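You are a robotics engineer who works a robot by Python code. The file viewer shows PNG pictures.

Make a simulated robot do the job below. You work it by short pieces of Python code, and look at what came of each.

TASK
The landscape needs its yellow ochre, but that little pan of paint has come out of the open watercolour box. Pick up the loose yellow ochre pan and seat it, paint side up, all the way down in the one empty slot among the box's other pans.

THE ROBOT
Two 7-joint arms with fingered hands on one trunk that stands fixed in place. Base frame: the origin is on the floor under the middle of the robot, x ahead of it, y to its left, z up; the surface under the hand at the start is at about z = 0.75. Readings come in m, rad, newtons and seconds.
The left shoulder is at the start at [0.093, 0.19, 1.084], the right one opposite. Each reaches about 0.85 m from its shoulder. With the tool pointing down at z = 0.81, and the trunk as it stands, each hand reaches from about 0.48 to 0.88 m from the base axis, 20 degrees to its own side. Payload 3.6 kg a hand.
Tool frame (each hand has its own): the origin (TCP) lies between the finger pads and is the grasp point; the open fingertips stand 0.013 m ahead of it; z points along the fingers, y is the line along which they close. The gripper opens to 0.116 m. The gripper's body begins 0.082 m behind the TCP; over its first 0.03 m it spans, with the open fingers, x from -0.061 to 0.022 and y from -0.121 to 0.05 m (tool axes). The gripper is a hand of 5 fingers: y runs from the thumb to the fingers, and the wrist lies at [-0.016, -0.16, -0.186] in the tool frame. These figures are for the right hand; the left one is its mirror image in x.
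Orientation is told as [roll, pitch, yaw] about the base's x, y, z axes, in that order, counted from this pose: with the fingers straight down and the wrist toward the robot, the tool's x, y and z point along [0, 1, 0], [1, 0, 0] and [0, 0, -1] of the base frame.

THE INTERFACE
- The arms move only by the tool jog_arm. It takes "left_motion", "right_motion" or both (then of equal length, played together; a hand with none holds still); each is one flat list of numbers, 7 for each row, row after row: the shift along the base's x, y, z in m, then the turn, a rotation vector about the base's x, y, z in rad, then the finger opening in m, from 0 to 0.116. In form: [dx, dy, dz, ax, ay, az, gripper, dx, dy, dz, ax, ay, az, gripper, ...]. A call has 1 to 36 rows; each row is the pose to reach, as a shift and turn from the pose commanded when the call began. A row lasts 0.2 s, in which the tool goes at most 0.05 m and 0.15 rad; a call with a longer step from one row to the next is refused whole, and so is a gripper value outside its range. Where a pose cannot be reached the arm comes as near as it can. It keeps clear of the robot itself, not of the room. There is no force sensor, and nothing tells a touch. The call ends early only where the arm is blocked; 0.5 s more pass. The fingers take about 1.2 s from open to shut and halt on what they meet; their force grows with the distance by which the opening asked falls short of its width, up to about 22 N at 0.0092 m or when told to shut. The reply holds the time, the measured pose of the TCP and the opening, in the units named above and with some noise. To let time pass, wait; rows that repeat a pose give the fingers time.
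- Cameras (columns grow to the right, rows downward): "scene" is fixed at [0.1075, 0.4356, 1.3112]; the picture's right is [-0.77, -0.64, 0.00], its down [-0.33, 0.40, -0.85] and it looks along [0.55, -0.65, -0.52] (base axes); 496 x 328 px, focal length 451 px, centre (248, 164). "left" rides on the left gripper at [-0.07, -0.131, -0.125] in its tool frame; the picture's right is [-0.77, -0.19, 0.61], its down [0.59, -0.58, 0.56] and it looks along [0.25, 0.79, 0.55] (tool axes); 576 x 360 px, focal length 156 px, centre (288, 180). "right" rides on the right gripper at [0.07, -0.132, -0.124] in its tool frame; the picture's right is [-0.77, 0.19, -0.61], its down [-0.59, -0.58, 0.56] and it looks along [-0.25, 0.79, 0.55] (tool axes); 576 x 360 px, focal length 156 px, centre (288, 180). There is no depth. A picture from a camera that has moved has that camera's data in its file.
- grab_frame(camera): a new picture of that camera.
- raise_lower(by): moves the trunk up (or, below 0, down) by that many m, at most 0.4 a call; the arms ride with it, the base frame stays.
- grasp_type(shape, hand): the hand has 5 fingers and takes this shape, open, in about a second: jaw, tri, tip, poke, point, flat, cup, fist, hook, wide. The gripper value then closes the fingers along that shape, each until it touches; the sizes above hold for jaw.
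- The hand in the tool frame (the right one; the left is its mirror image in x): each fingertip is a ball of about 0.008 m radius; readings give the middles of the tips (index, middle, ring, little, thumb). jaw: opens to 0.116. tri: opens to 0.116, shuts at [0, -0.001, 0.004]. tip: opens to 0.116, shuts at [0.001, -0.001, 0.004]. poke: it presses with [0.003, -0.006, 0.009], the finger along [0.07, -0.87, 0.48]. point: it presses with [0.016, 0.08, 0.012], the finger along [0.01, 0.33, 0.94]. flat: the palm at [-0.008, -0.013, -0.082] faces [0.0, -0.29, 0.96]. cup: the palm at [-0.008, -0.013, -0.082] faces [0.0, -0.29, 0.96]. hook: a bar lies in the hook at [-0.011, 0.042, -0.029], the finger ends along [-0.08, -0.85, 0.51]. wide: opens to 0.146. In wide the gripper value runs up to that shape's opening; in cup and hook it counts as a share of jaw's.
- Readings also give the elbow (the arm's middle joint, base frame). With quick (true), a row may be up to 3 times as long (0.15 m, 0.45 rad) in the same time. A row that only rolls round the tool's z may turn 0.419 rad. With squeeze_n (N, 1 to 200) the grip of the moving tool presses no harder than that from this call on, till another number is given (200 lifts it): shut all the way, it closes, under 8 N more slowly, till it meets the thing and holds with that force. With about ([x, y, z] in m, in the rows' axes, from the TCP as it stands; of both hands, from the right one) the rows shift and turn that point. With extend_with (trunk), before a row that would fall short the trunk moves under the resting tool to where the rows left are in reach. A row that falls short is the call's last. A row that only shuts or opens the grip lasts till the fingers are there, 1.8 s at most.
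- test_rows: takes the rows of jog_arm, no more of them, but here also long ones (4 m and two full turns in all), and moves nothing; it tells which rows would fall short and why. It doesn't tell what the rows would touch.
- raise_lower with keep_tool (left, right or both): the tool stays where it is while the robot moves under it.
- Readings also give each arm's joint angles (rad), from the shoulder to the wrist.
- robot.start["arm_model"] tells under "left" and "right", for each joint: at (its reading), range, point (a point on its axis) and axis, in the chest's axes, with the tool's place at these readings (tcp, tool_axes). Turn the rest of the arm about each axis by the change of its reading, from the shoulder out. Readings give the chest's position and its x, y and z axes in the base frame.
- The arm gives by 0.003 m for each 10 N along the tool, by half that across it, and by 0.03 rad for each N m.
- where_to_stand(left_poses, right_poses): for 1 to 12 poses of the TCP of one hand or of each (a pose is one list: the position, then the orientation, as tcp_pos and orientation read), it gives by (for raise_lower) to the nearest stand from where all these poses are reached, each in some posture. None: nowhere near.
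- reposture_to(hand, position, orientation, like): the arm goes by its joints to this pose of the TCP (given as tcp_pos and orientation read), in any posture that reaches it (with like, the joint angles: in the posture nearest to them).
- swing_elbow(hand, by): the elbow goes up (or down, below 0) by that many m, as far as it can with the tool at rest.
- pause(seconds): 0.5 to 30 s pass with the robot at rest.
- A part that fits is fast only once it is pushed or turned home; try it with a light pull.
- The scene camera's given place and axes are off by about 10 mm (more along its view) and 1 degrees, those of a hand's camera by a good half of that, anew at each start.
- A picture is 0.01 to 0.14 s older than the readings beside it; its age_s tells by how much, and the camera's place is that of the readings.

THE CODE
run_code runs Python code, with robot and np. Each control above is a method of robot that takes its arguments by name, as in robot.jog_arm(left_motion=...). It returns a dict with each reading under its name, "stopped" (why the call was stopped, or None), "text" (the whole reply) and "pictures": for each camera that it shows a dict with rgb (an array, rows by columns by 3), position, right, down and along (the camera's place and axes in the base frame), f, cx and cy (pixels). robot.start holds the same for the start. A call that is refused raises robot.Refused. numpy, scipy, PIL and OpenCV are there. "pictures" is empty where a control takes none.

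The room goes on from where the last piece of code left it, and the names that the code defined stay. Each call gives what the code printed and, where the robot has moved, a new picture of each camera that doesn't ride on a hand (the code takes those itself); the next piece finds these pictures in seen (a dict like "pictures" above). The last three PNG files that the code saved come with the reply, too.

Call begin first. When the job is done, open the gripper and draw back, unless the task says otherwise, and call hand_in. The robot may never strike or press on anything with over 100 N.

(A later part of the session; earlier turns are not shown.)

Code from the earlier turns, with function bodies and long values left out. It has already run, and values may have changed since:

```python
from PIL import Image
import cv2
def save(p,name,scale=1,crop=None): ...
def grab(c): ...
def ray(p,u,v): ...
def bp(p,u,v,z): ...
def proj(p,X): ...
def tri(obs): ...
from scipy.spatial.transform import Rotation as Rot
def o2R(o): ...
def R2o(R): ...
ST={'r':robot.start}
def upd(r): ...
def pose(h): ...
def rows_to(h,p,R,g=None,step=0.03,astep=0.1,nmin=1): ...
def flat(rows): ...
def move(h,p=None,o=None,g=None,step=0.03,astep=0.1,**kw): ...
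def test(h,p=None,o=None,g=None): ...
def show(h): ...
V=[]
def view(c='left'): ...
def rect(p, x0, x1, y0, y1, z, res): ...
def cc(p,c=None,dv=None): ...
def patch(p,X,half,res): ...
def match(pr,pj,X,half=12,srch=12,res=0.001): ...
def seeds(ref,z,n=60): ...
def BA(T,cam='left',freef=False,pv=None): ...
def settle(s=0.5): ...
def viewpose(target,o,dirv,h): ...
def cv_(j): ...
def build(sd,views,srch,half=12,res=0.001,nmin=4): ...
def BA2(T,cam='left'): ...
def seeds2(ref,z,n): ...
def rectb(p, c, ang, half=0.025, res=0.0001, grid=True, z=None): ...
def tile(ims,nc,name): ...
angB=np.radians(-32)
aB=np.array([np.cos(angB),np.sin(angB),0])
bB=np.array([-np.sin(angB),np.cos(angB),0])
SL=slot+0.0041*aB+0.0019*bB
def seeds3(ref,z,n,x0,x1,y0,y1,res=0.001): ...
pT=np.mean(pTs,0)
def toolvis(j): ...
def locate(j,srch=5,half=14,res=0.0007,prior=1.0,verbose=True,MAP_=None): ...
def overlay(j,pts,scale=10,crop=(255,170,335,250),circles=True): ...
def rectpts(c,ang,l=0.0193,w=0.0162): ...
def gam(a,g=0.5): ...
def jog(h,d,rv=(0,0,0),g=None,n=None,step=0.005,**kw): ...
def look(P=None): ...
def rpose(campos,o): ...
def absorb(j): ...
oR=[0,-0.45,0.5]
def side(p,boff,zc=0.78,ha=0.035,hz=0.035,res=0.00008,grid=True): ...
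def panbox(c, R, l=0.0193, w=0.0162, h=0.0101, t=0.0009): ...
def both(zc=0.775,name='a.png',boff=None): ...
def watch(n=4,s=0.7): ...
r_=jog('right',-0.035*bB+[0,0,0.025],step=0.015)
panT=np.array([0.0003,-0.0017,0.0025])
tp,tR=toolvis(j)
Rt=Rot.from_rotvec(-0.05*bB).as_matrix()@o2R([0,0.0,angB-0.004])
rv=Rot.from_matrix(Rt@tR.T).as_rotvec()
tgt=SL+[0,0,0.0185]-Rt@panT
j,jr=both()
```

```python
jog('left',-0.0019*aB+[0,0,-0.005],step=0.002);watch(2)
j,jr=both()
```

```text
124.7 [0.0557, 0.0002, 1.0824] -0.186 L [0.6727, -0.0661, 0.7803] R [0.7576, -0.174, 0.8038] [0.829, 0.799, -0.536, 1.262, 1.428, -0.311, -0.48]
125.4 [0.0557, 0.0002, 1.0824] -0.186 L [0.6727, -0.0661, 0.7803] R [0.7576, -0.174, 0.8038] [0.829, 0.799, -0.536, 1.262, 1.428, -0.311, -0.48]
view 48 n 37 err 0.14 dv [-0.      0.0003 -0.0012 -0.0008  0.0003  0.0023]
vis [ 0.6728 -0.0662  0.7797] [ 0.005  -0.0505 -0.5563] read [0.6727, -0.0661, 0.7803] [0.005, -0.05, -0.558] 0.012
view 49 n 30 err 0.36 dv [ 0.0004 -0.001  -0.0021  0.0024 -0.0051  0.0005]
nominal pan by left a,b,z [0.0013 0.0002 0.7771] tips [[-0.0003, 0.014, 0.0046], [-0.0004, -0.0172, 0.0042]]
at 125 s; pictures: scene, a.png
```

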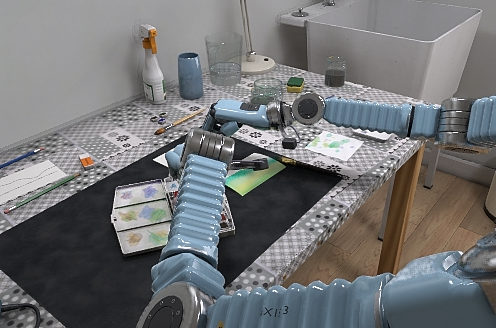

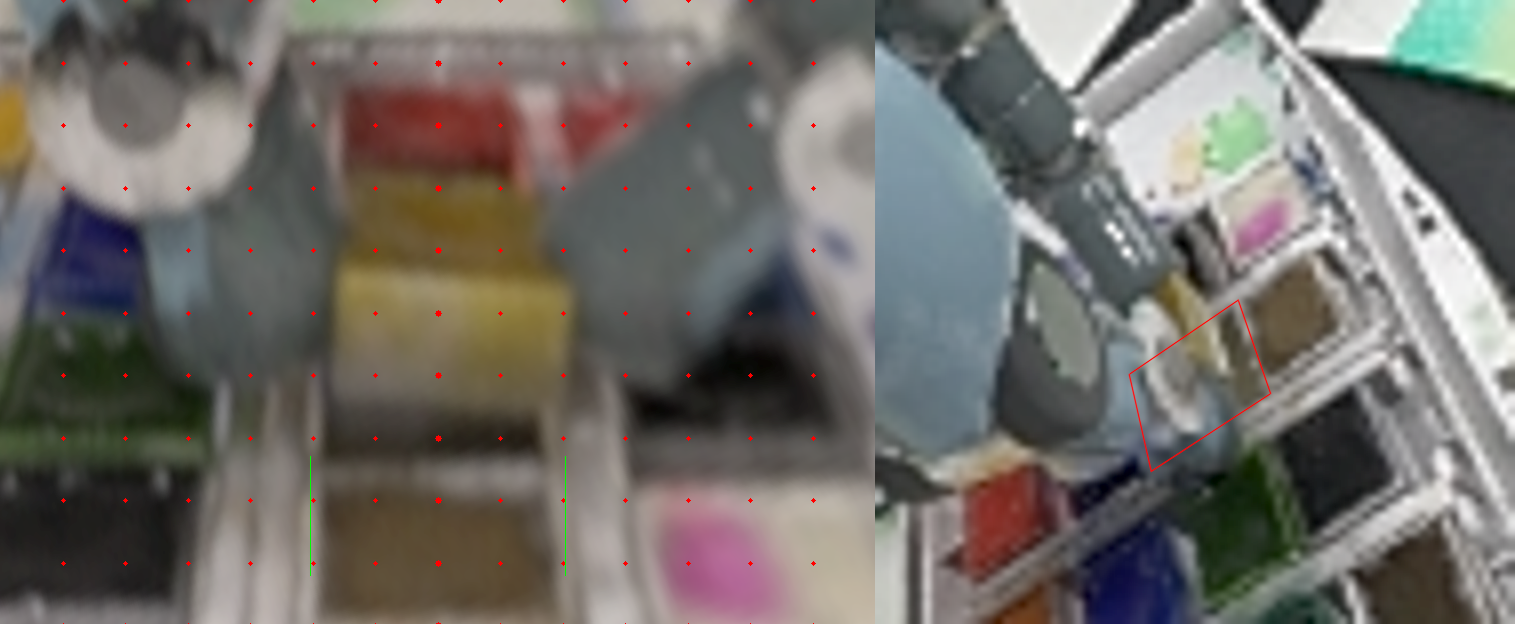

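```python
jog('left',-0.0012*aB+[0,0,-0.0025],step=0.001);watch(2)
j,jr=both()
```

```text
126.9 [0.0555, 0.0001, 1.0824] -0.1858 L [0.6715, -0.0647, 0.7791] R [0.7574, -0.174, 0.8039] [0.829, 0.799, -0.536, 1.262, 1.428, -0.311, -0.48]
127.6 [0.0555, 0.0001, 1.0824] -0.1858 L [0.6715, -0.0647, 0.7791] R [0.7574, -0.174, 0.804] [0.829, 0.799, -0.536, 1.262, 1.428, -0.311, -0.48]
view 50 n 38 err 0.14 dv [ 0.0003 -0.0008  0.0006  0.     -0.001  -0.0003]
vis [ 0.6719 -0.0663  0.7794] [ 0.0043 -0.0516 -0.5562] read [0.6715, -0.0647, 0.7791] [0.006, -0.05, -0.557] 0.012
view 51 n 33 err 0.3 dv [ 0.0007 -0.0009 -0.0017  0.0017 -0.0027  0.0006]
nominal pan by left a,b,z [ 0.0005 -0.0005  0.7768] tips [[-0.0003, 0.014, 0.0046], [-0.0004, -0.0172, 0.0042]]
at 128 s; pictures: scene, a.png
```

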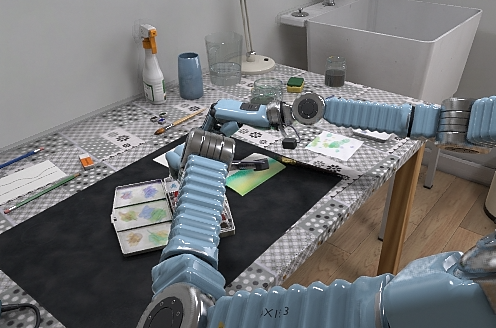

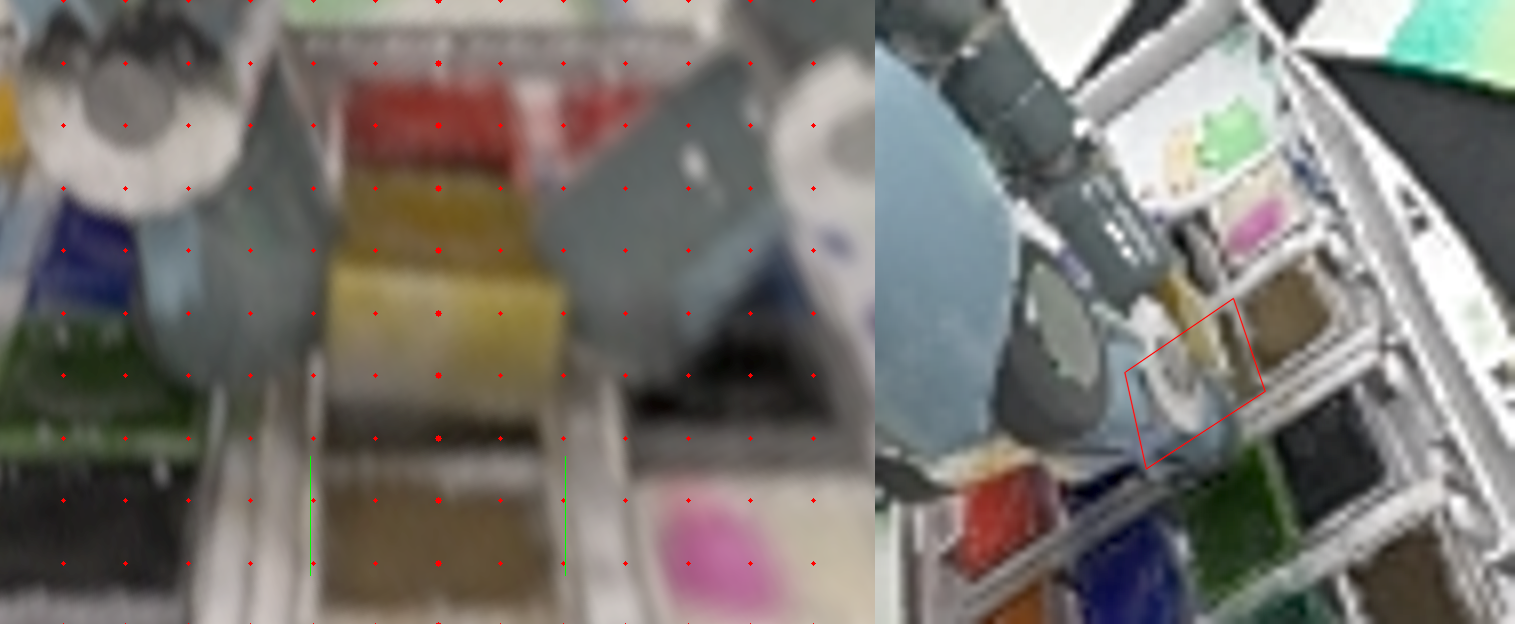

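```python
jprev=j;jrprev=jr
r_=jog('left',-0.0004*aB+[0,0,-0.0012],step=0.001);watch(1);print(ST['r']['left_joint angles'],ST['r']['left_fingertips'])
j,jr=both()
```

```text
128.9 [0.0553, 0.0002, 1.0824] -0.1856 L [0.6714, -0.0646, 0.779] R [0.7573, -0.174, 0.8041] [0.829, 0.799, -0.536, 1.262, 1.428, -0.311, -0.48]
[1.049, 0.436, -0.738, 1.473, 0.541, -0.974, 0.445] [[-0.0003, 0.014, 0.0046], [0.0091, -0.0211, -0.0519], [0.0262, -0.026, -0.061], [0.0366, -0.0267, -0.0695], [-0.0006, -0.0176, 0.003]]
view 52 n 39 err 0.12 dv [ 0.0004 -0.0009  0.0009  0.0003 -0.0008 -0.0003]
vis [ 0.6718 -0.0663  0.7794] [ 0.0041 -0.0516 -0.5564] read [0.6714, -0.0646, 0.779] [0.006, -0.05, -0.557] 0.012
view 53 n 34 err 0.41 dv [ 0.0009 -0.0015 -0.0014  0.0021 -0.0011  0.003 ]
nominal pan by left a,b,z [ 0.0004 -0.0005  0.7768] tips [[-0.0003, 0.014, 0.0046], [-0.0006, -0.0176, 0.003]]
at 129 s; pictures: scene, a.png
```

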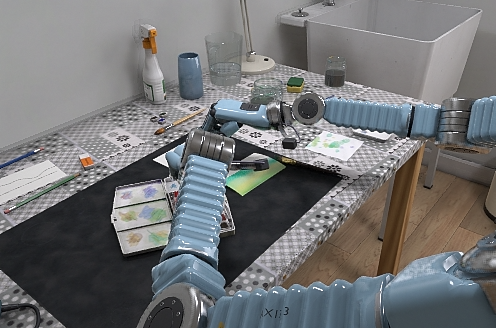

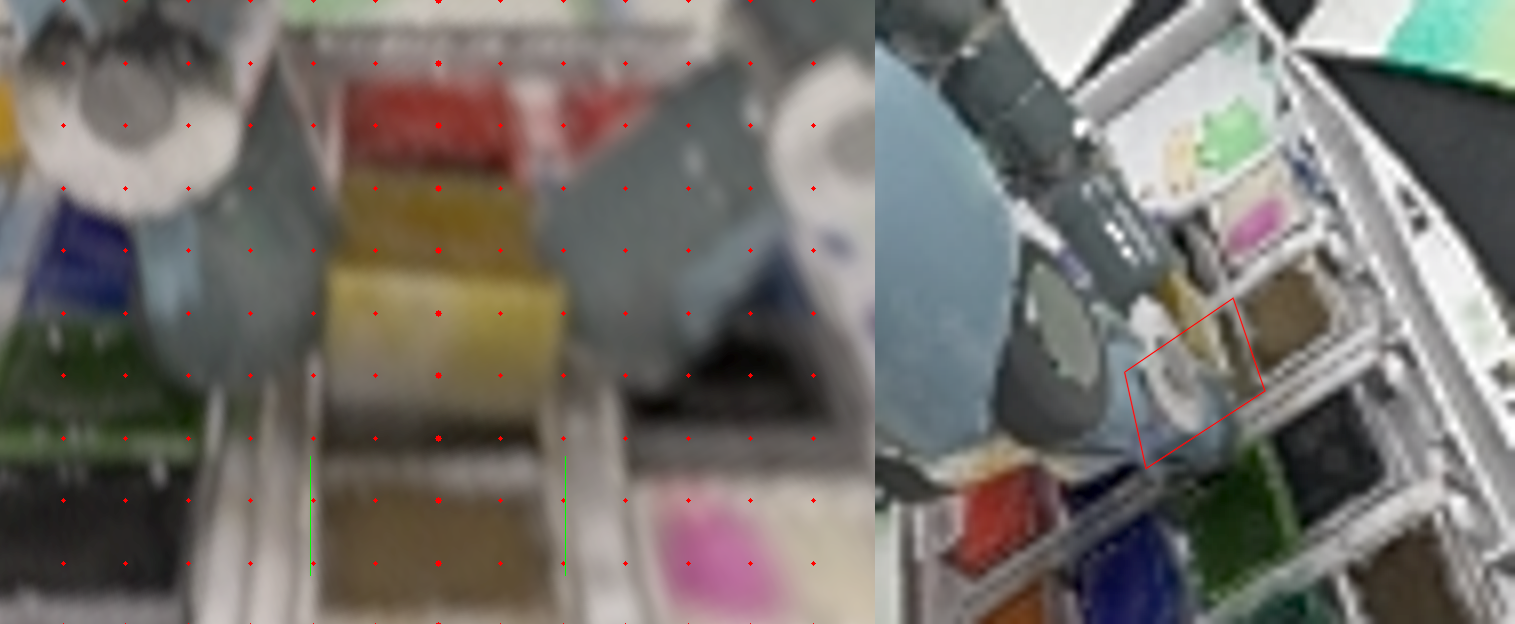

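```python
jcon,jrcon=j,jr
def sidept(px,py,boff,zc=0.775,ha=0.035,hz=0.025,res=0.00008):
    c=SL+boff*bB;return np.array([c[0],c[1],zc+hz-py*res])+(px*res-ha)*aB
def abz(X): return np.round([(X-SL)@aB,(X-SL)@bB,X[2]],4)
for (px,py),(u,v) in [((326,398),(304.4,216.8)),((565,283),(297.2,203.8))]:
    ur=proj(cv_(jrcon),sidept(px,py,-0.0086))
    Xc,res_=tri([(cv_(jrcon),*ur),(cv_(jcon),u,v)]);print(abz(Xc),res_)
r_=jog('left',[0,0,0.003],step=0.001);watch(2);print(ST['r']['left_fingertips'])
j,jr=both()
save(np.hstack([gam(np.array(Image.fromarray(V[k]['rgb'][195:225,285:315]).resize((600,600),Image.BICUBIC)),0.7) for k in (31,34,j)]),'b.png')
```

```text
[-0.0088 -0.0095  0.7689] [array([ 0.2, -0.1]), array([0.1, 0. ])]
[ 0.01   -0.0082  0.7766] [array([-0.7,  0.4]), array([-0.3, -0.2])]
130.5 [0.0557, 0.0001, 1.0824] -0.186 L [0.6723, -0.0648, 0.7804] R [0.7576, -0.1742, 0.804] [0.829, 0.799, -0.536, 1.262, 1.428, -0.311, -0.478]
131.2 [0.0557, 0.0001, 1.0824] -0.186 L [0.6723, -0.0648, 0.7804] R [0.7576, -0.1741, 0.8039] [0.829, 0.799, -0.536, 1.262, 1.428, -0.311, -0.478]
[[-0.0003, 0.014, 0.0046], [0.0091, -0.0211, -0.0519], [0.0262, -0.026, -0.061], [0.0366, -0.0267, -0.0695], [-0.0011, -0.0164, 0.0033]]
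view 54 n 40 err 0.15 dv [ 0.0005 -0.0008  0.0008 -0.0001 -0.0006 -0.0007]
vis [ 0.6715 -0.0657  0.7795] [ 0.0044 -0.0508 -0.5562] read [0.6723, -0.0648, 0.7804] [0.005, -0.049, -0.557] 0.012
view 55 n 33 err 0.32 dv [ 0.0009 -0.0005 -0.0018  0.001  -0.0028 -0.0009]
nominal pan by left a,b,z [-0.0001 -0.0002  0.7769] tips [[-0.0003, 0.014, 0.0046], [-0.0011, -0.0164, 0.0033]]
at 131 s; pictures: scene, a.png, b.png
```

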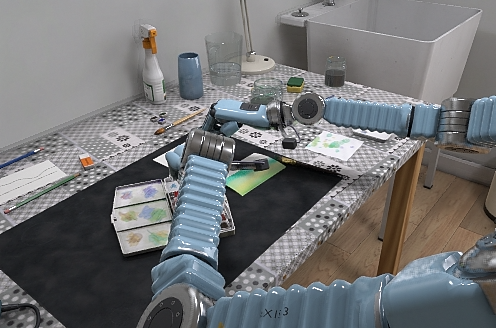

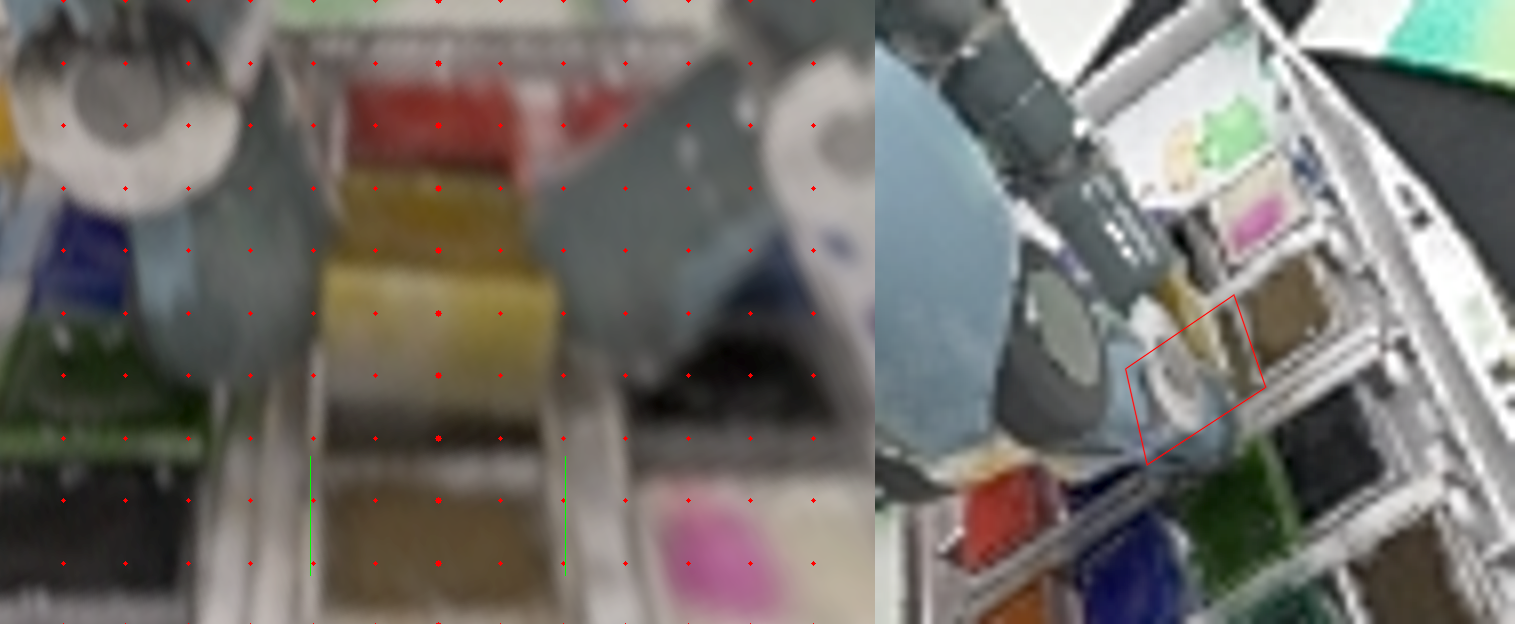

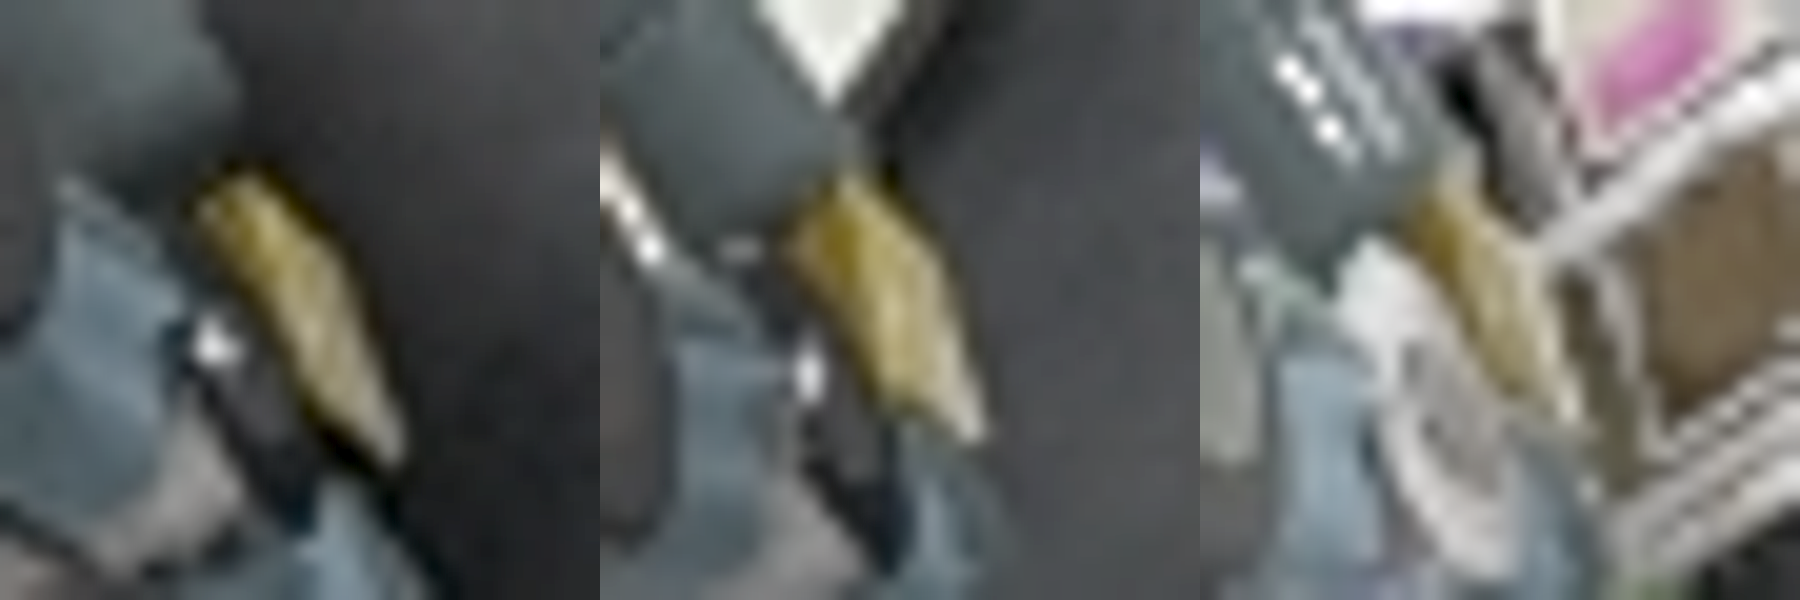

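```python
r_=jog('left',0.0008*bB+[0,0,0.001],step=0.001);watch(1)
r_=jog('left',[0,0,0],n=4,squeeze_n=1.5);watch(2);print(ST['r']['left_gripper_width'])
j,jr=both()
save(np.hstack([gam(np.array(Image.fromarray(V[k]['rgb'][195:225,285:315]).resize((600,600),Image.BICUBIC)),0.7) for k in (54,j)]),'b.png')
```

```text
132.3 [0.0558, 0.0001, 1.0823] -0.1861 L [0.6702, -0.0646, 0.7805] R [0.7577, -0.174, 0.8038] [0.829, 0.799, -0.536, 1.262, 1.428, -0.311, -0.478]
134.4 [0.0558, 0.0001, 1.0823] -0.1861 L [0.6702, -0.0647, 0.7807] R [0.7576, -0.174, 0.8038] [0.829, 0.799, -0.536, 1.262, 1.428, -0.311, -0.478]
135.3 [0.0558, 0.0001, 1.0823] -0.1861 L [0.6702, -0.0647, 0.7807] R [0.7576, -0.174, 0.8038] [0.829, 0.799, -0.536, 1.262, 1.428, -0.311, -0.478]
0.0116
view 56 n 36 err 0.14 dv [ 0.0005 -0.0009  0.0005 -0.0008 -0.002   0.001 ]
vis [ 0.6713 -0.0652  0.7801] [ 0.005  -0.0517 -0.5561] read [0.6702, -0.0647, 0.7807] [0.004, -0.051, -0.558] 0.0116
view 57 n 31 err 0.3 dv [ 0.0007 -0.0005 -0.002   0.0006 -0.0034 -0.0004]
nominal pan by left a,b,z [-0.0006  0.0002  0.7775] tips [[-0.0003, 0.014, 0.0046], [-0.0006, -0.017, 0.003]]
at 136 s; pictures: scene, a.png, b.png
```

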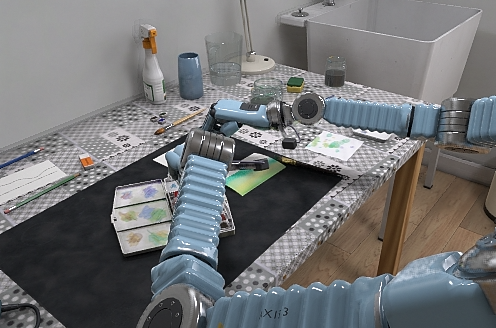

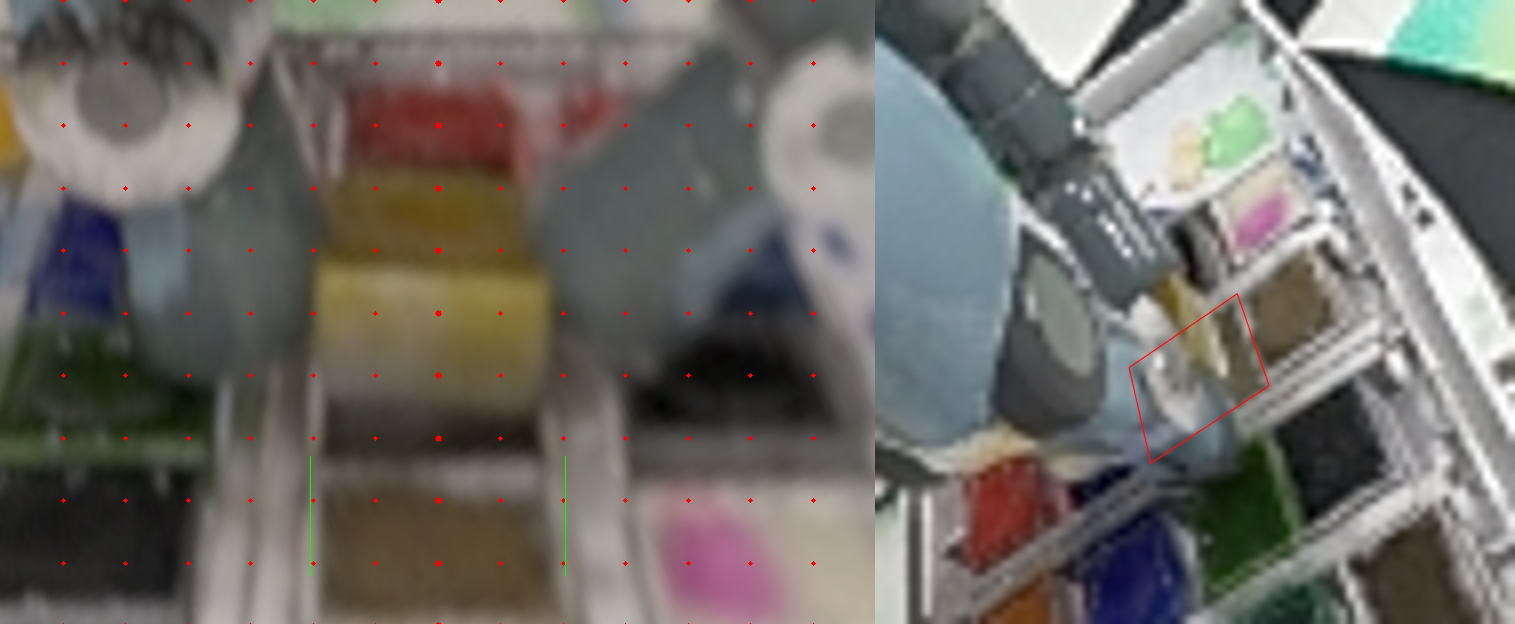

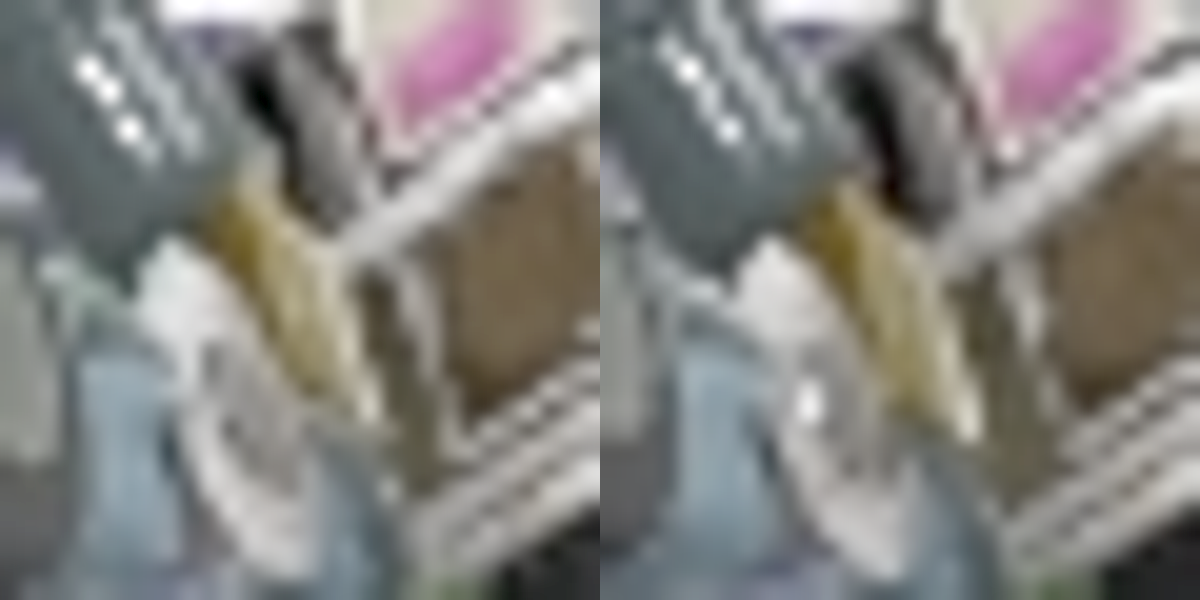

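```python
r_=jog('left',0.0005*aB,step=0.001);settle(0.5)
r_=jog('left',[0,0,0],g=0.014);settle(0.5);print(ST['r']['left_gripper_width'])
j,jr=both(name='a.png')
r_=jog('left',[0,0,0],g=0.0175);settle(0.5);print(ST['r']['left_gripper_width'])
j,jr=both(name='b.png')
```

```text
0.0136
view 58 n 38 err 0.17 dv [ 0.0004 -0.0009  0.0007 -0.0005 -0.0018  0.0008]
vis [ 0.6717 -0.0655  0.7803] [ 0.005  -0.0511 -0.5565] read [0.6706, -0.065, 0.7808] [0.005, -0.049, -0.556] 0.0136
view 59 n 32 err 0.31 dv [ 0.0009 -0.0008 -0.0016  0.0005 -0.0015  0.0008]
nominal pan by left a,b,z [-0.0001  0.0001  0.7777] tips [[0.0001, 0.0166, 0.0053], [0.0001, -0.0179, 0.0041]]
0.0204
view 60 n 35 err 0.16 dv [ 0.0001 -0.0006  0.0002 -0.0012 -0.0009 -0.0002]
vis [ 0.6718 -0.0657  0.7802] [ 0.0056 -0.051  -0.5566] read [0.6715, -0.0649, 0.7797] [0.005, -0.049, -0.556] 0.0204
view 61 n 32 err 0.32 dv [ 0.0008 -0.0008 -0.0018  0.0003 -0.0027  0.0009]
nominal pan by left a,b,z [0.0001 0.0001 0.7776] tips [[0.0006, 0.0164, 0.005], [0.0002, -0.027, 0.0066]]
at 140 s; pictures: scene, a.png, b.png
```

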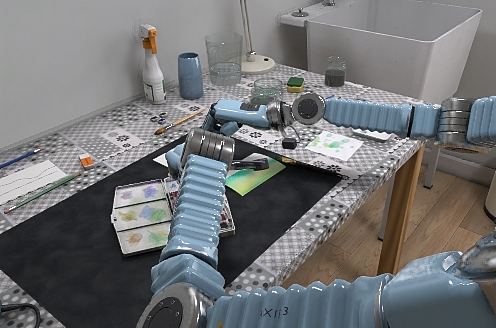

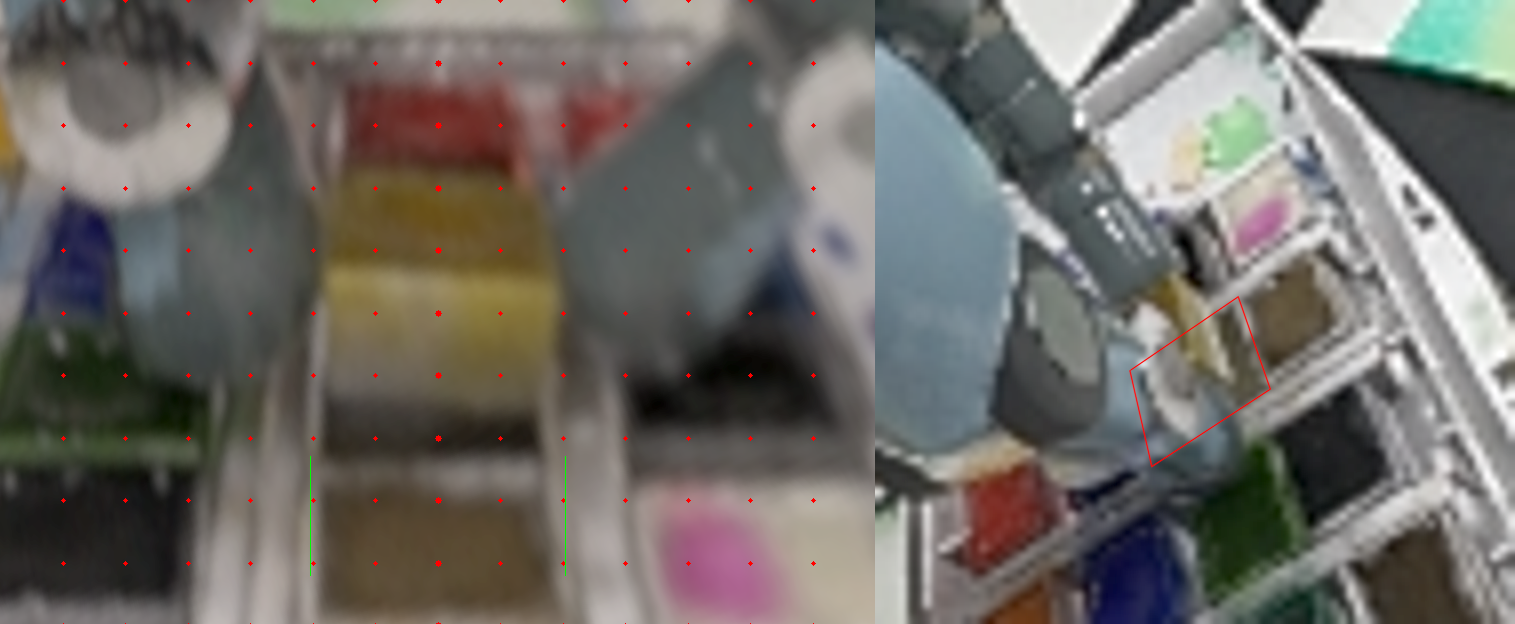

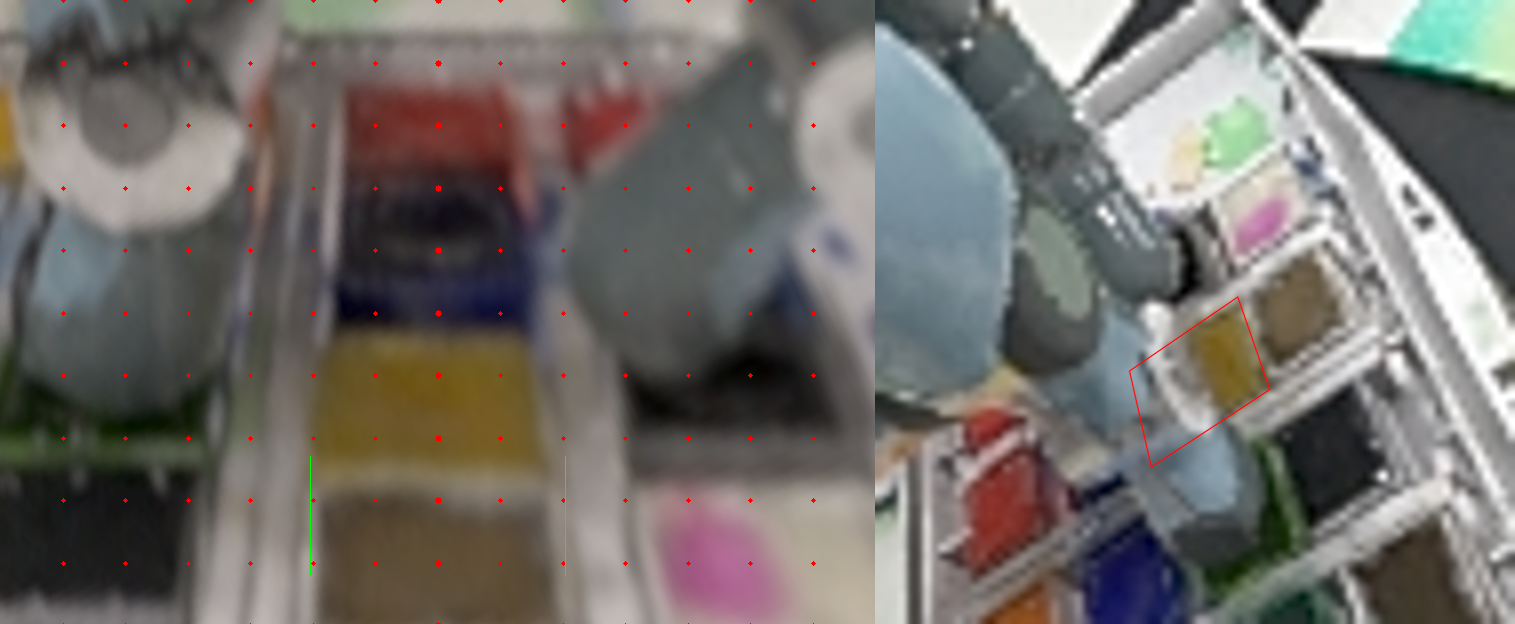

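```python
r_=jog('left',[0,0,0.012],step=0.004);r_=jog('left',[0,0,0.03],step=0.01);watch(2);print(ST['r']['left_fingertips'])
j=look();p=view('right');jr=len(V)-1;locate(jr,srch=8,prior=3)
save(side(cv_(jr),-0.0081,0.775,0.035,0.025),'a.png')
tile([rectb(cv_(k),SL,angB,0.04,0.0001,True,z=0.7644) for k in (j,jr)],2,'b.png')
```

```text
142.8 [0.057, -0.0008, 1.0823] -0.1866 L [0.6736, -0.0644, 0.8214] R [0.7581, -0.174, 0.8035] [0.829, 0.799, -0.536, 1.262, 1.428, -0.311, -0.478]
143.5 [0.0586, -0.0004, 1.0823] -0.1882 L [0.6739, -0.0645, 0.8214] R [0.7579, -0.173, 0.8044] [0.827, 0.803, -0.536, 1.269, 1.422, -0.311, -0.471]
[[0.0004, 0.0169, 0.0035], [0.0093, -0.0212, -0.0422], [0.0251, -0.0271, -0.0505], [0.0368, -0.029, -0.0603], [-0.0003, -0.0177, 0.002]]
view 62 n 54 err 0.12 dv [ 0.0008 -0.0003 -0.0007 -0.0012 -0.0001  0.0005]
vis [ 0.6742 -0.0651  0.8212] [ 0.0044 -0.0508 -0.5564] read [0.6739, -0.0645, 0.8214] [0.005, -0.047, -0.556] 0.0165
view 63 n 51 err 0.39 dv [-0.0007  0.     -0.0004  0.     -0.0014  0.0012]
at 144 s; pictures: scene, a.png, b.png
```

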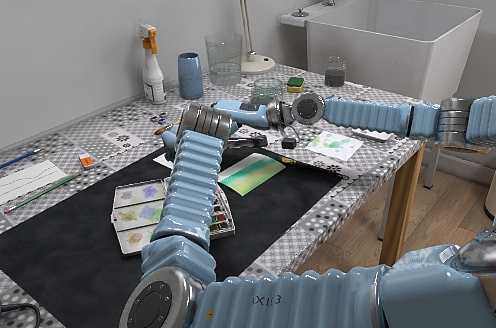

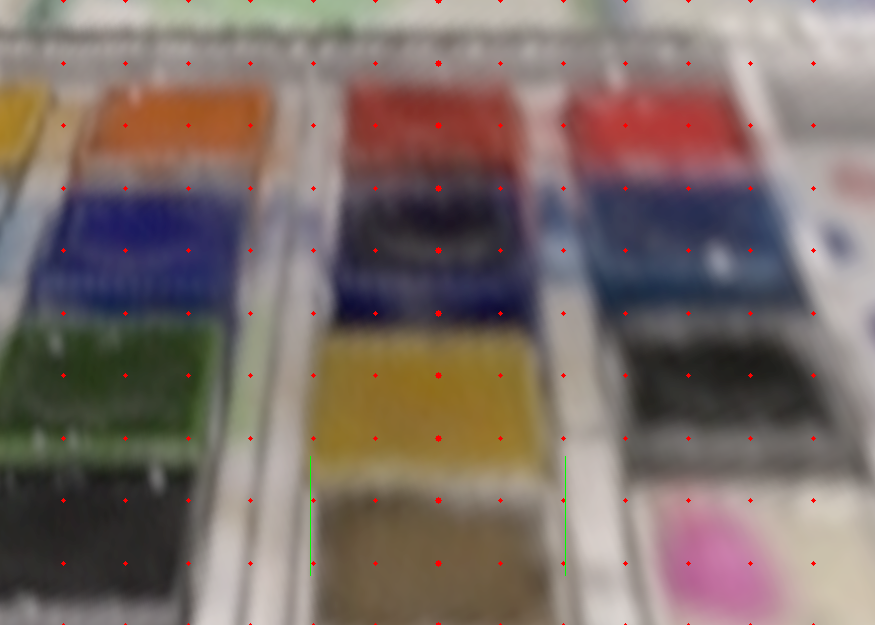

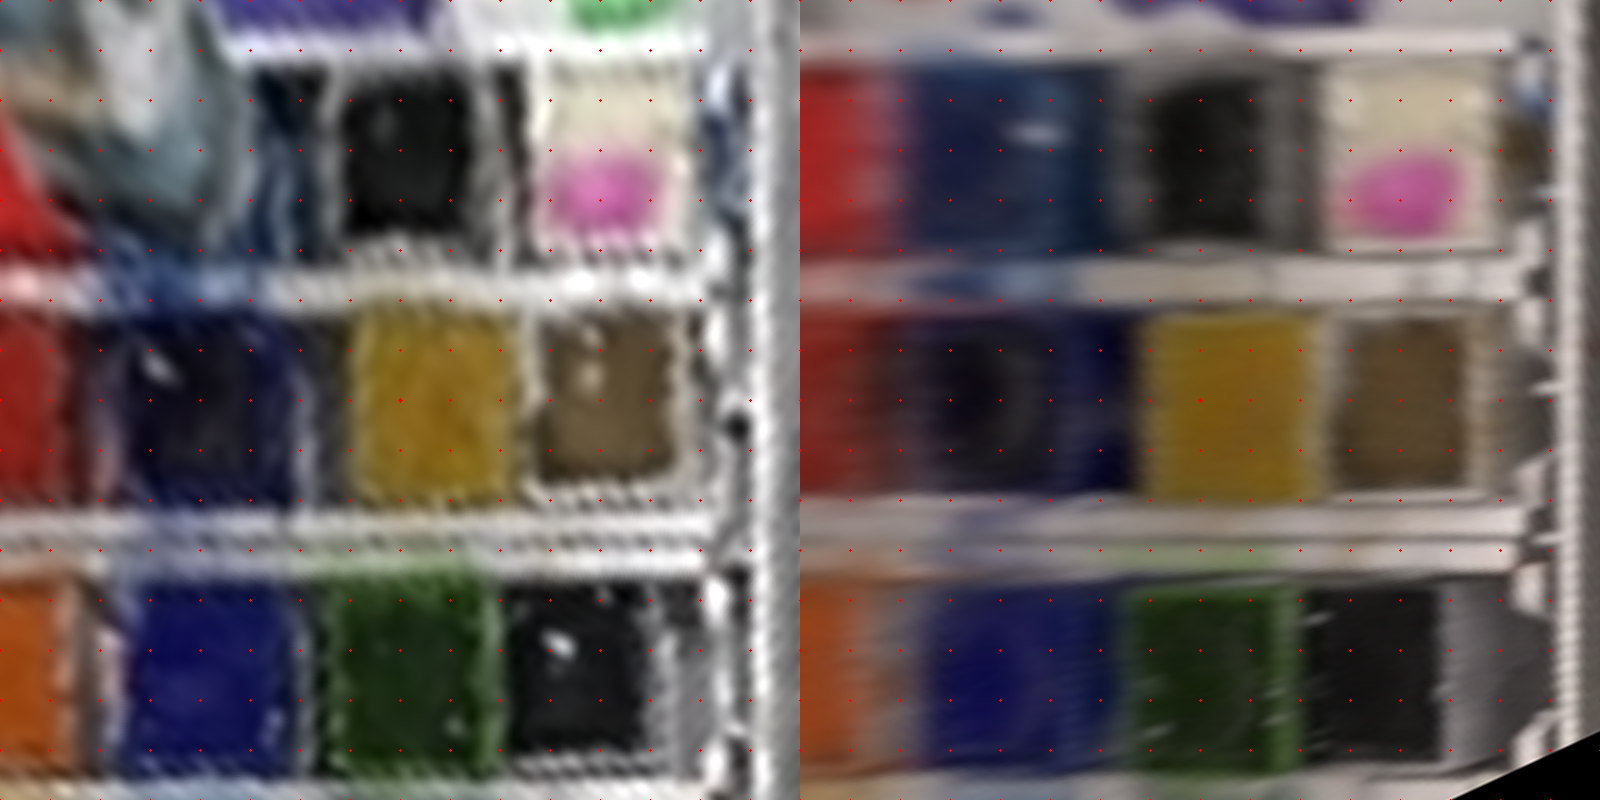

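```python
move('right',[0.70,-0.25,0.90],oR,step=0.02);move('right',[0.56,-0.27,0.97],[0,-0.2,0.2],step=0.03);watch(2)
js=[]
for p_,o_ in [([0.7643,-0.0017,0.808],[0.35,0,-0.56]),([0.7923,-0.0345,0.81],[0,0,-0.3]),([0.72,0.0,0.81],[0.35,0,-0.56])]:
    t=test('left',p_,o_);print(t[:30])
    move('left',p_,o_,step=0.02);settle(1.0);js.append(look())
print(ST['r']['chest position'])
tile([rectb(cv_(k),SL,angB,0.03,0.0001,True,z=0.7644) for k in js+[17,15,2]],3,'b.png')
u,v=proj(cv_(js[0]),SL).astype(int);save(V[js[0]],'a.png',9,(u-55,v-45,u+55,v+45))
```

```text
148.2 [0.0572, -0.0007, 1.083] -0.1852 L [0.6726, -0.0654, 0.8218] R [0.5581, -0.2688, 0.9686] [0.368, 1.515, 0.01, 2.222, 0.993, -0.897, 0.747]
148.9 [0.0571, -0.0007, 1.083] -0.1851 L [0.6725, -0.0654, 0.8218] R [0.5581, -0.2688, 0.9687] [0.368, 1.515, 0.01, 2.222, 0.993, -0.897, 0.747]
every row is in reach
left fin
view 64 n 133 err 0.12 dv [ 0.0004  0.0004  0.0001  0.0002 -0.0006 -0.0011]
vis [ 0.7632 -0.0019  0.808 ] [ 0.3477  0.0004 -0.564 ] read [0.7635, -0.0022, 0.8085] [0.348, 0.001, -0.564] 0.0165
every row is in reach
left fin
view 65 n 97 err 0.14 dv [-0.0002  0.001   0.0003 -0.0002 -0.0034 -0.    ]
vis [ 0.7936 -0.033   0.8079] [ 0.0034 -0.     -0.302 ] read [0.792, -0.0334, 0.8083] [0.004, 0.003, -0.304] 0.0165
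every row is in reach
left fin
view 66 n 135 err 0.14 dv [-0.0002 -0.0008 -0.0002  0.0018  0.0012  0.0011]
vis [ 0.72   -0.0001  0.8121] [ 0.3459 -0.0024 -0.5568] read [0.7202, 0.0008, 0.8133] [0.345, -0.004, -0.556] 0.0165
[0.0573, -0.0009, 1.0812]
at 157 s; pictures: scene, b.png, a.png
```

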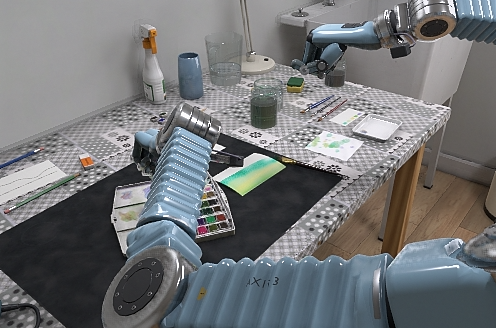

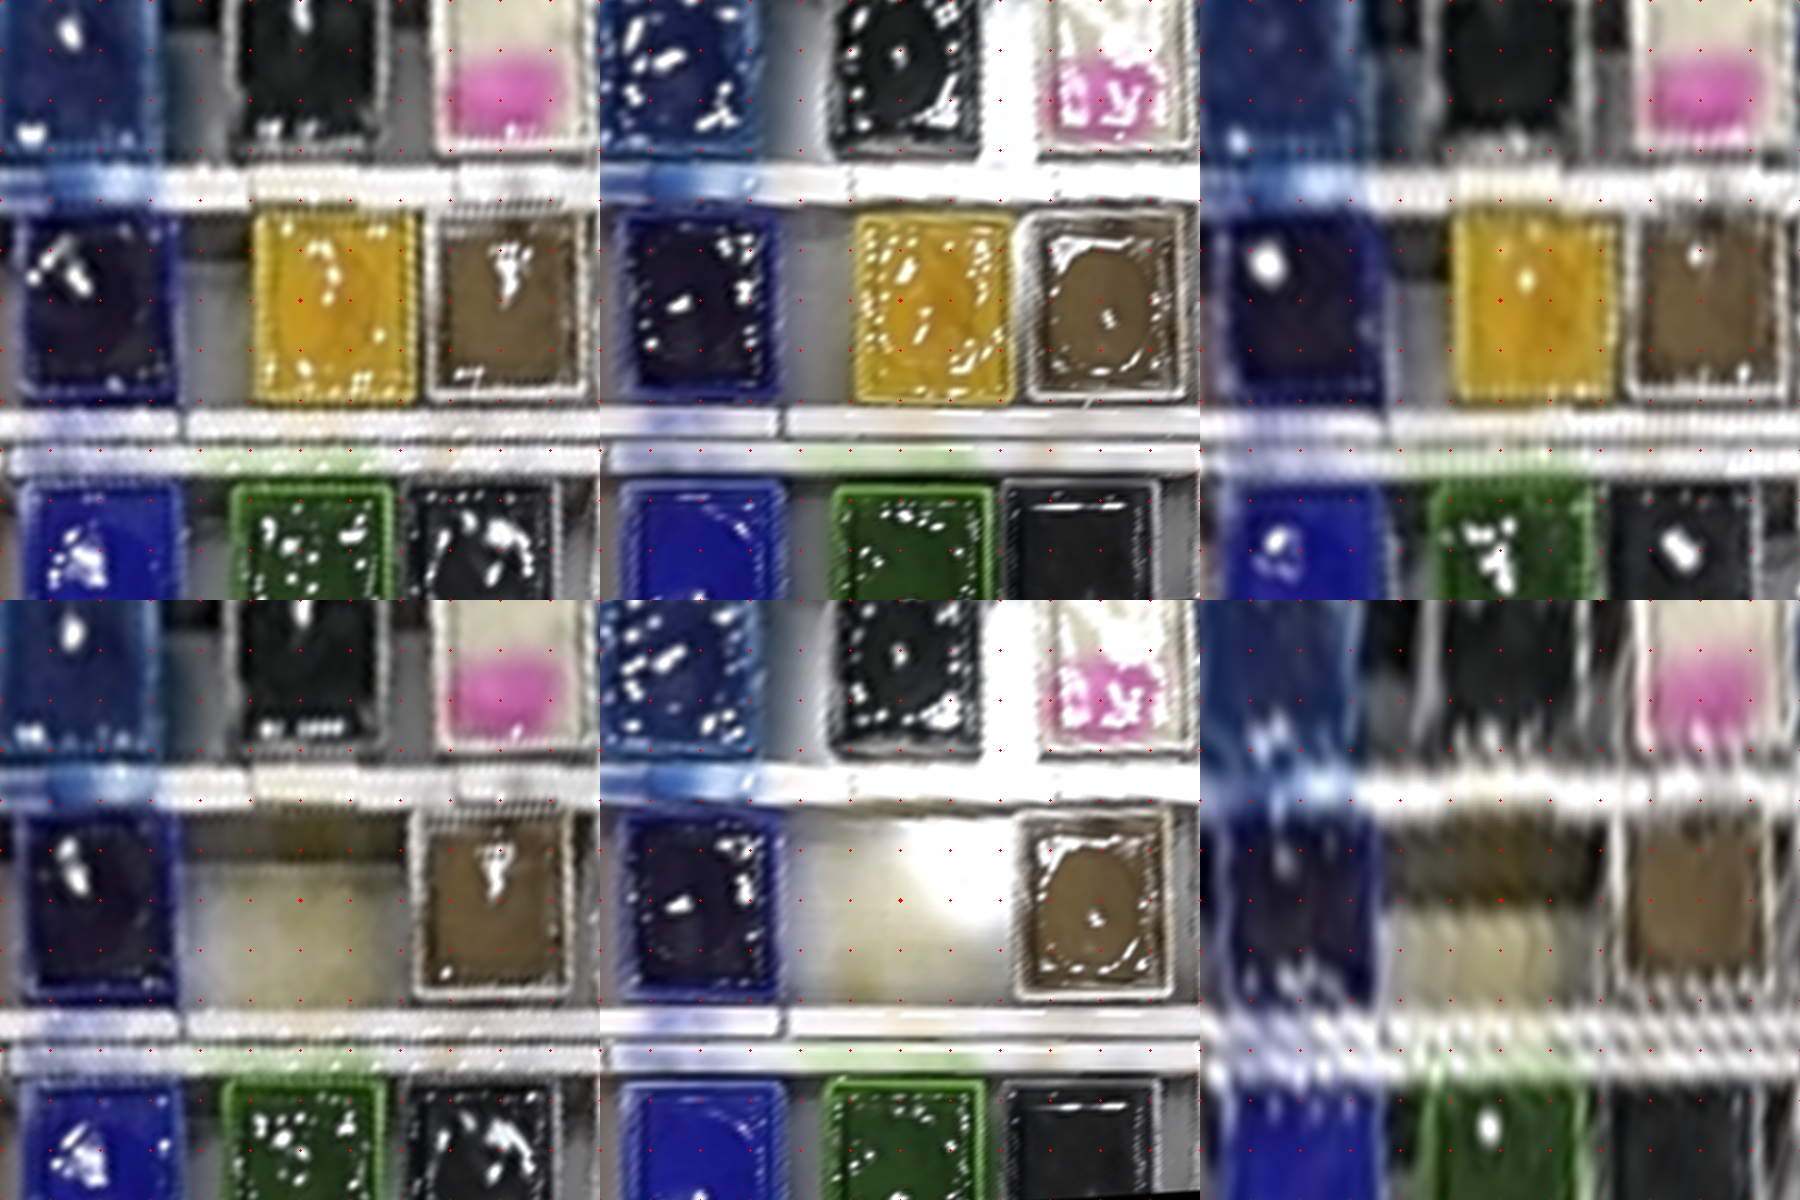

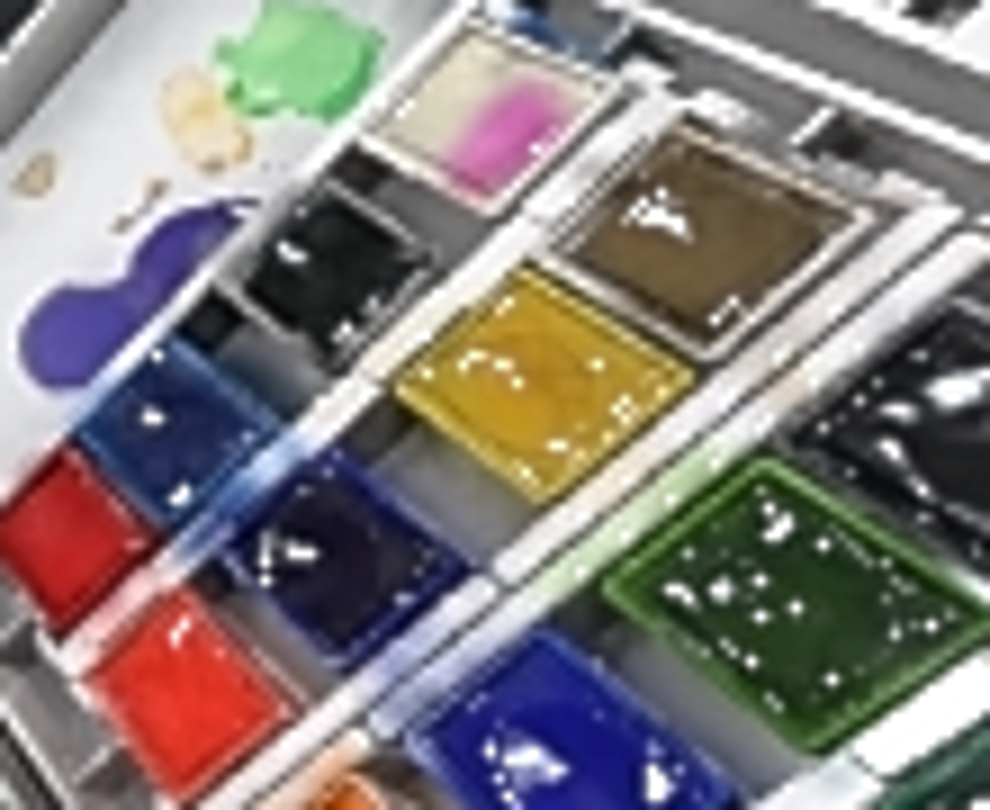

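```python
def prof(k,a0,b0,a1,b1,z,axis):
    A=np.arange(a0,a1,0.0001);B=np.arange(b0,b1,0.0001)
    G=SL+A[:,None,None]*aB+B[None,:,None]*bB;G[...,2]=z
    uv=proj(cv_(k),G).astype(np.float32)-0.5
    im=cv2.remap(np.ascontiguousarray(V[k]['rgb']),uv[...,0],uv[...,1],cv2.INTER_CUBIC).astype(np.float32)
    return np.median(im,axis=axis)
def height(a,b,ks,zs=np.arange(0.761,0.769,0.0001)):
    out=[]
    for z in zs:
        P=[prof(k,a-0.0018,b-0.005,a+0.0018,b+0.005,z,1) for k in ks]
        P=[(p-p.mean(0)).ravel() for p in P];P=[p/np.linalg.norm(p) for p in P]
        out.append(np.mean([P[0]@q for q in P[1:]]))
    return round(float(zs[np.argmax(out)]),4),round(float(max(out)),2)
for nm,a,b in [('ochre near',-0.0092,-0.0034),('ochre far',0.0082,-0.0034),('brown near',-0.0088,-0.021),('brown far',0.0082,-0.021),('navy near',-0.0092,0.020),('navy far',0.0082,0.020),('green far',-0.0195,-0.001),('blue far',-0.0195,0.020),('white near',0.0158,-0.021)]:
    print(nm,height(a,b,[65,64]),height(a,b,[65,66]))
# a lower, oblique look across the row
move('left',[0.70,0.0,0.83],[0.2,-0.2,-0.56]);
o_=[0.3,-0.45,-0.56];camp=SL-0.12*aB-0.01*bB;camp[2]=0.83
p_=camp-o2R(o_)@pT;print(p_,test('left',p_,o_),p_+o2R(o_)@[0.016,-0.16,-0.186])
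```

```text
ochre near (0.769, 0.63) (0.7686, 0.72)
ochre far (0.764, 0.83) (0.7618, 0.78)
brown near (0.7647, 0.95) (0.7648, 0.89)
brown far (0.7613, 0.74) (0.767, 0.46)
navy near (0.7637, 0.9) (0.7648, 0.97)
navy far (0.7653, 0.94) (0.7648, 0.94)
green far (0.7644, 0.89) (0.769, 0.43)
blue far (0.7646, 0.67) (0.7655, 0.57)
white near (0.7646, 0.9) (0.7648, 0.77)
[ 0.7578 -0.01    0.7914] every row is in reach
left fingertips at the last pose, as now bent (base frame): [[0.774, -0.018, 0.794], [0.725, 0.007, 0.819], [0.722, 0.023, 0.829], [0.721, 0.035, 0.839], [0.747, -0.001, 0.78]] [0.5475 0.0751 0.8861]
at 158 s; pictures: scene
```

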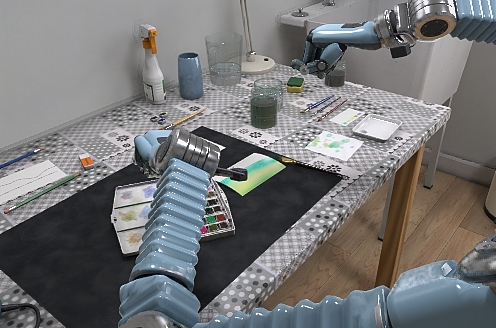

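```python
camp[2]=0.85;p_=camp-o2R(o_)@pT;print(p_,test('left',p_,o_))
move('left',p_+[0,0,0.02],o_,step=0.02);move('left',p_,o_,step=0.01);settle(1.0);k=look()
tile([rectb(cv_(q),SL,angB,0.035,0.0001,True,z=0.7646) for q in (k,65)],2,'b.png')
u,v=proj(cv_(k),SL).astype(int);save(V[k],'a.png',11,(u-45,v-40,u+45,v+40))
print(cv_(k)['position'],abz(cv_(k)['position']))
```

```text
[ 0.7578 -0.01    0.8114] every row is in reach
left fingertips at the last pose, as now bent (base frame): [[0.774, -0.018, 0.814], [0.725, 0.007, 0.839], [0.722, 0.023, 0.849], [0.721, 0.035, 0.859], [0.747, -0.001, 0.8]]
view 67 n 107 err 0.28 dv [ 0.0012 -0.0011  0.0001  0.0033  0.0026  0.0015]
vis [ 0.7589 -0.0092  0.8122] [ 0.3027 -0.4502 -0.5574] read [0.7585, -0.0087, 0.8122] [0.302, -0.45, -0.559] 0.0165
[ 0.5644 -0.0095  0.8505] [-0.1191 -0.0095  0.8505]
at 161 s; pictures: scene, b.png, a.png
```

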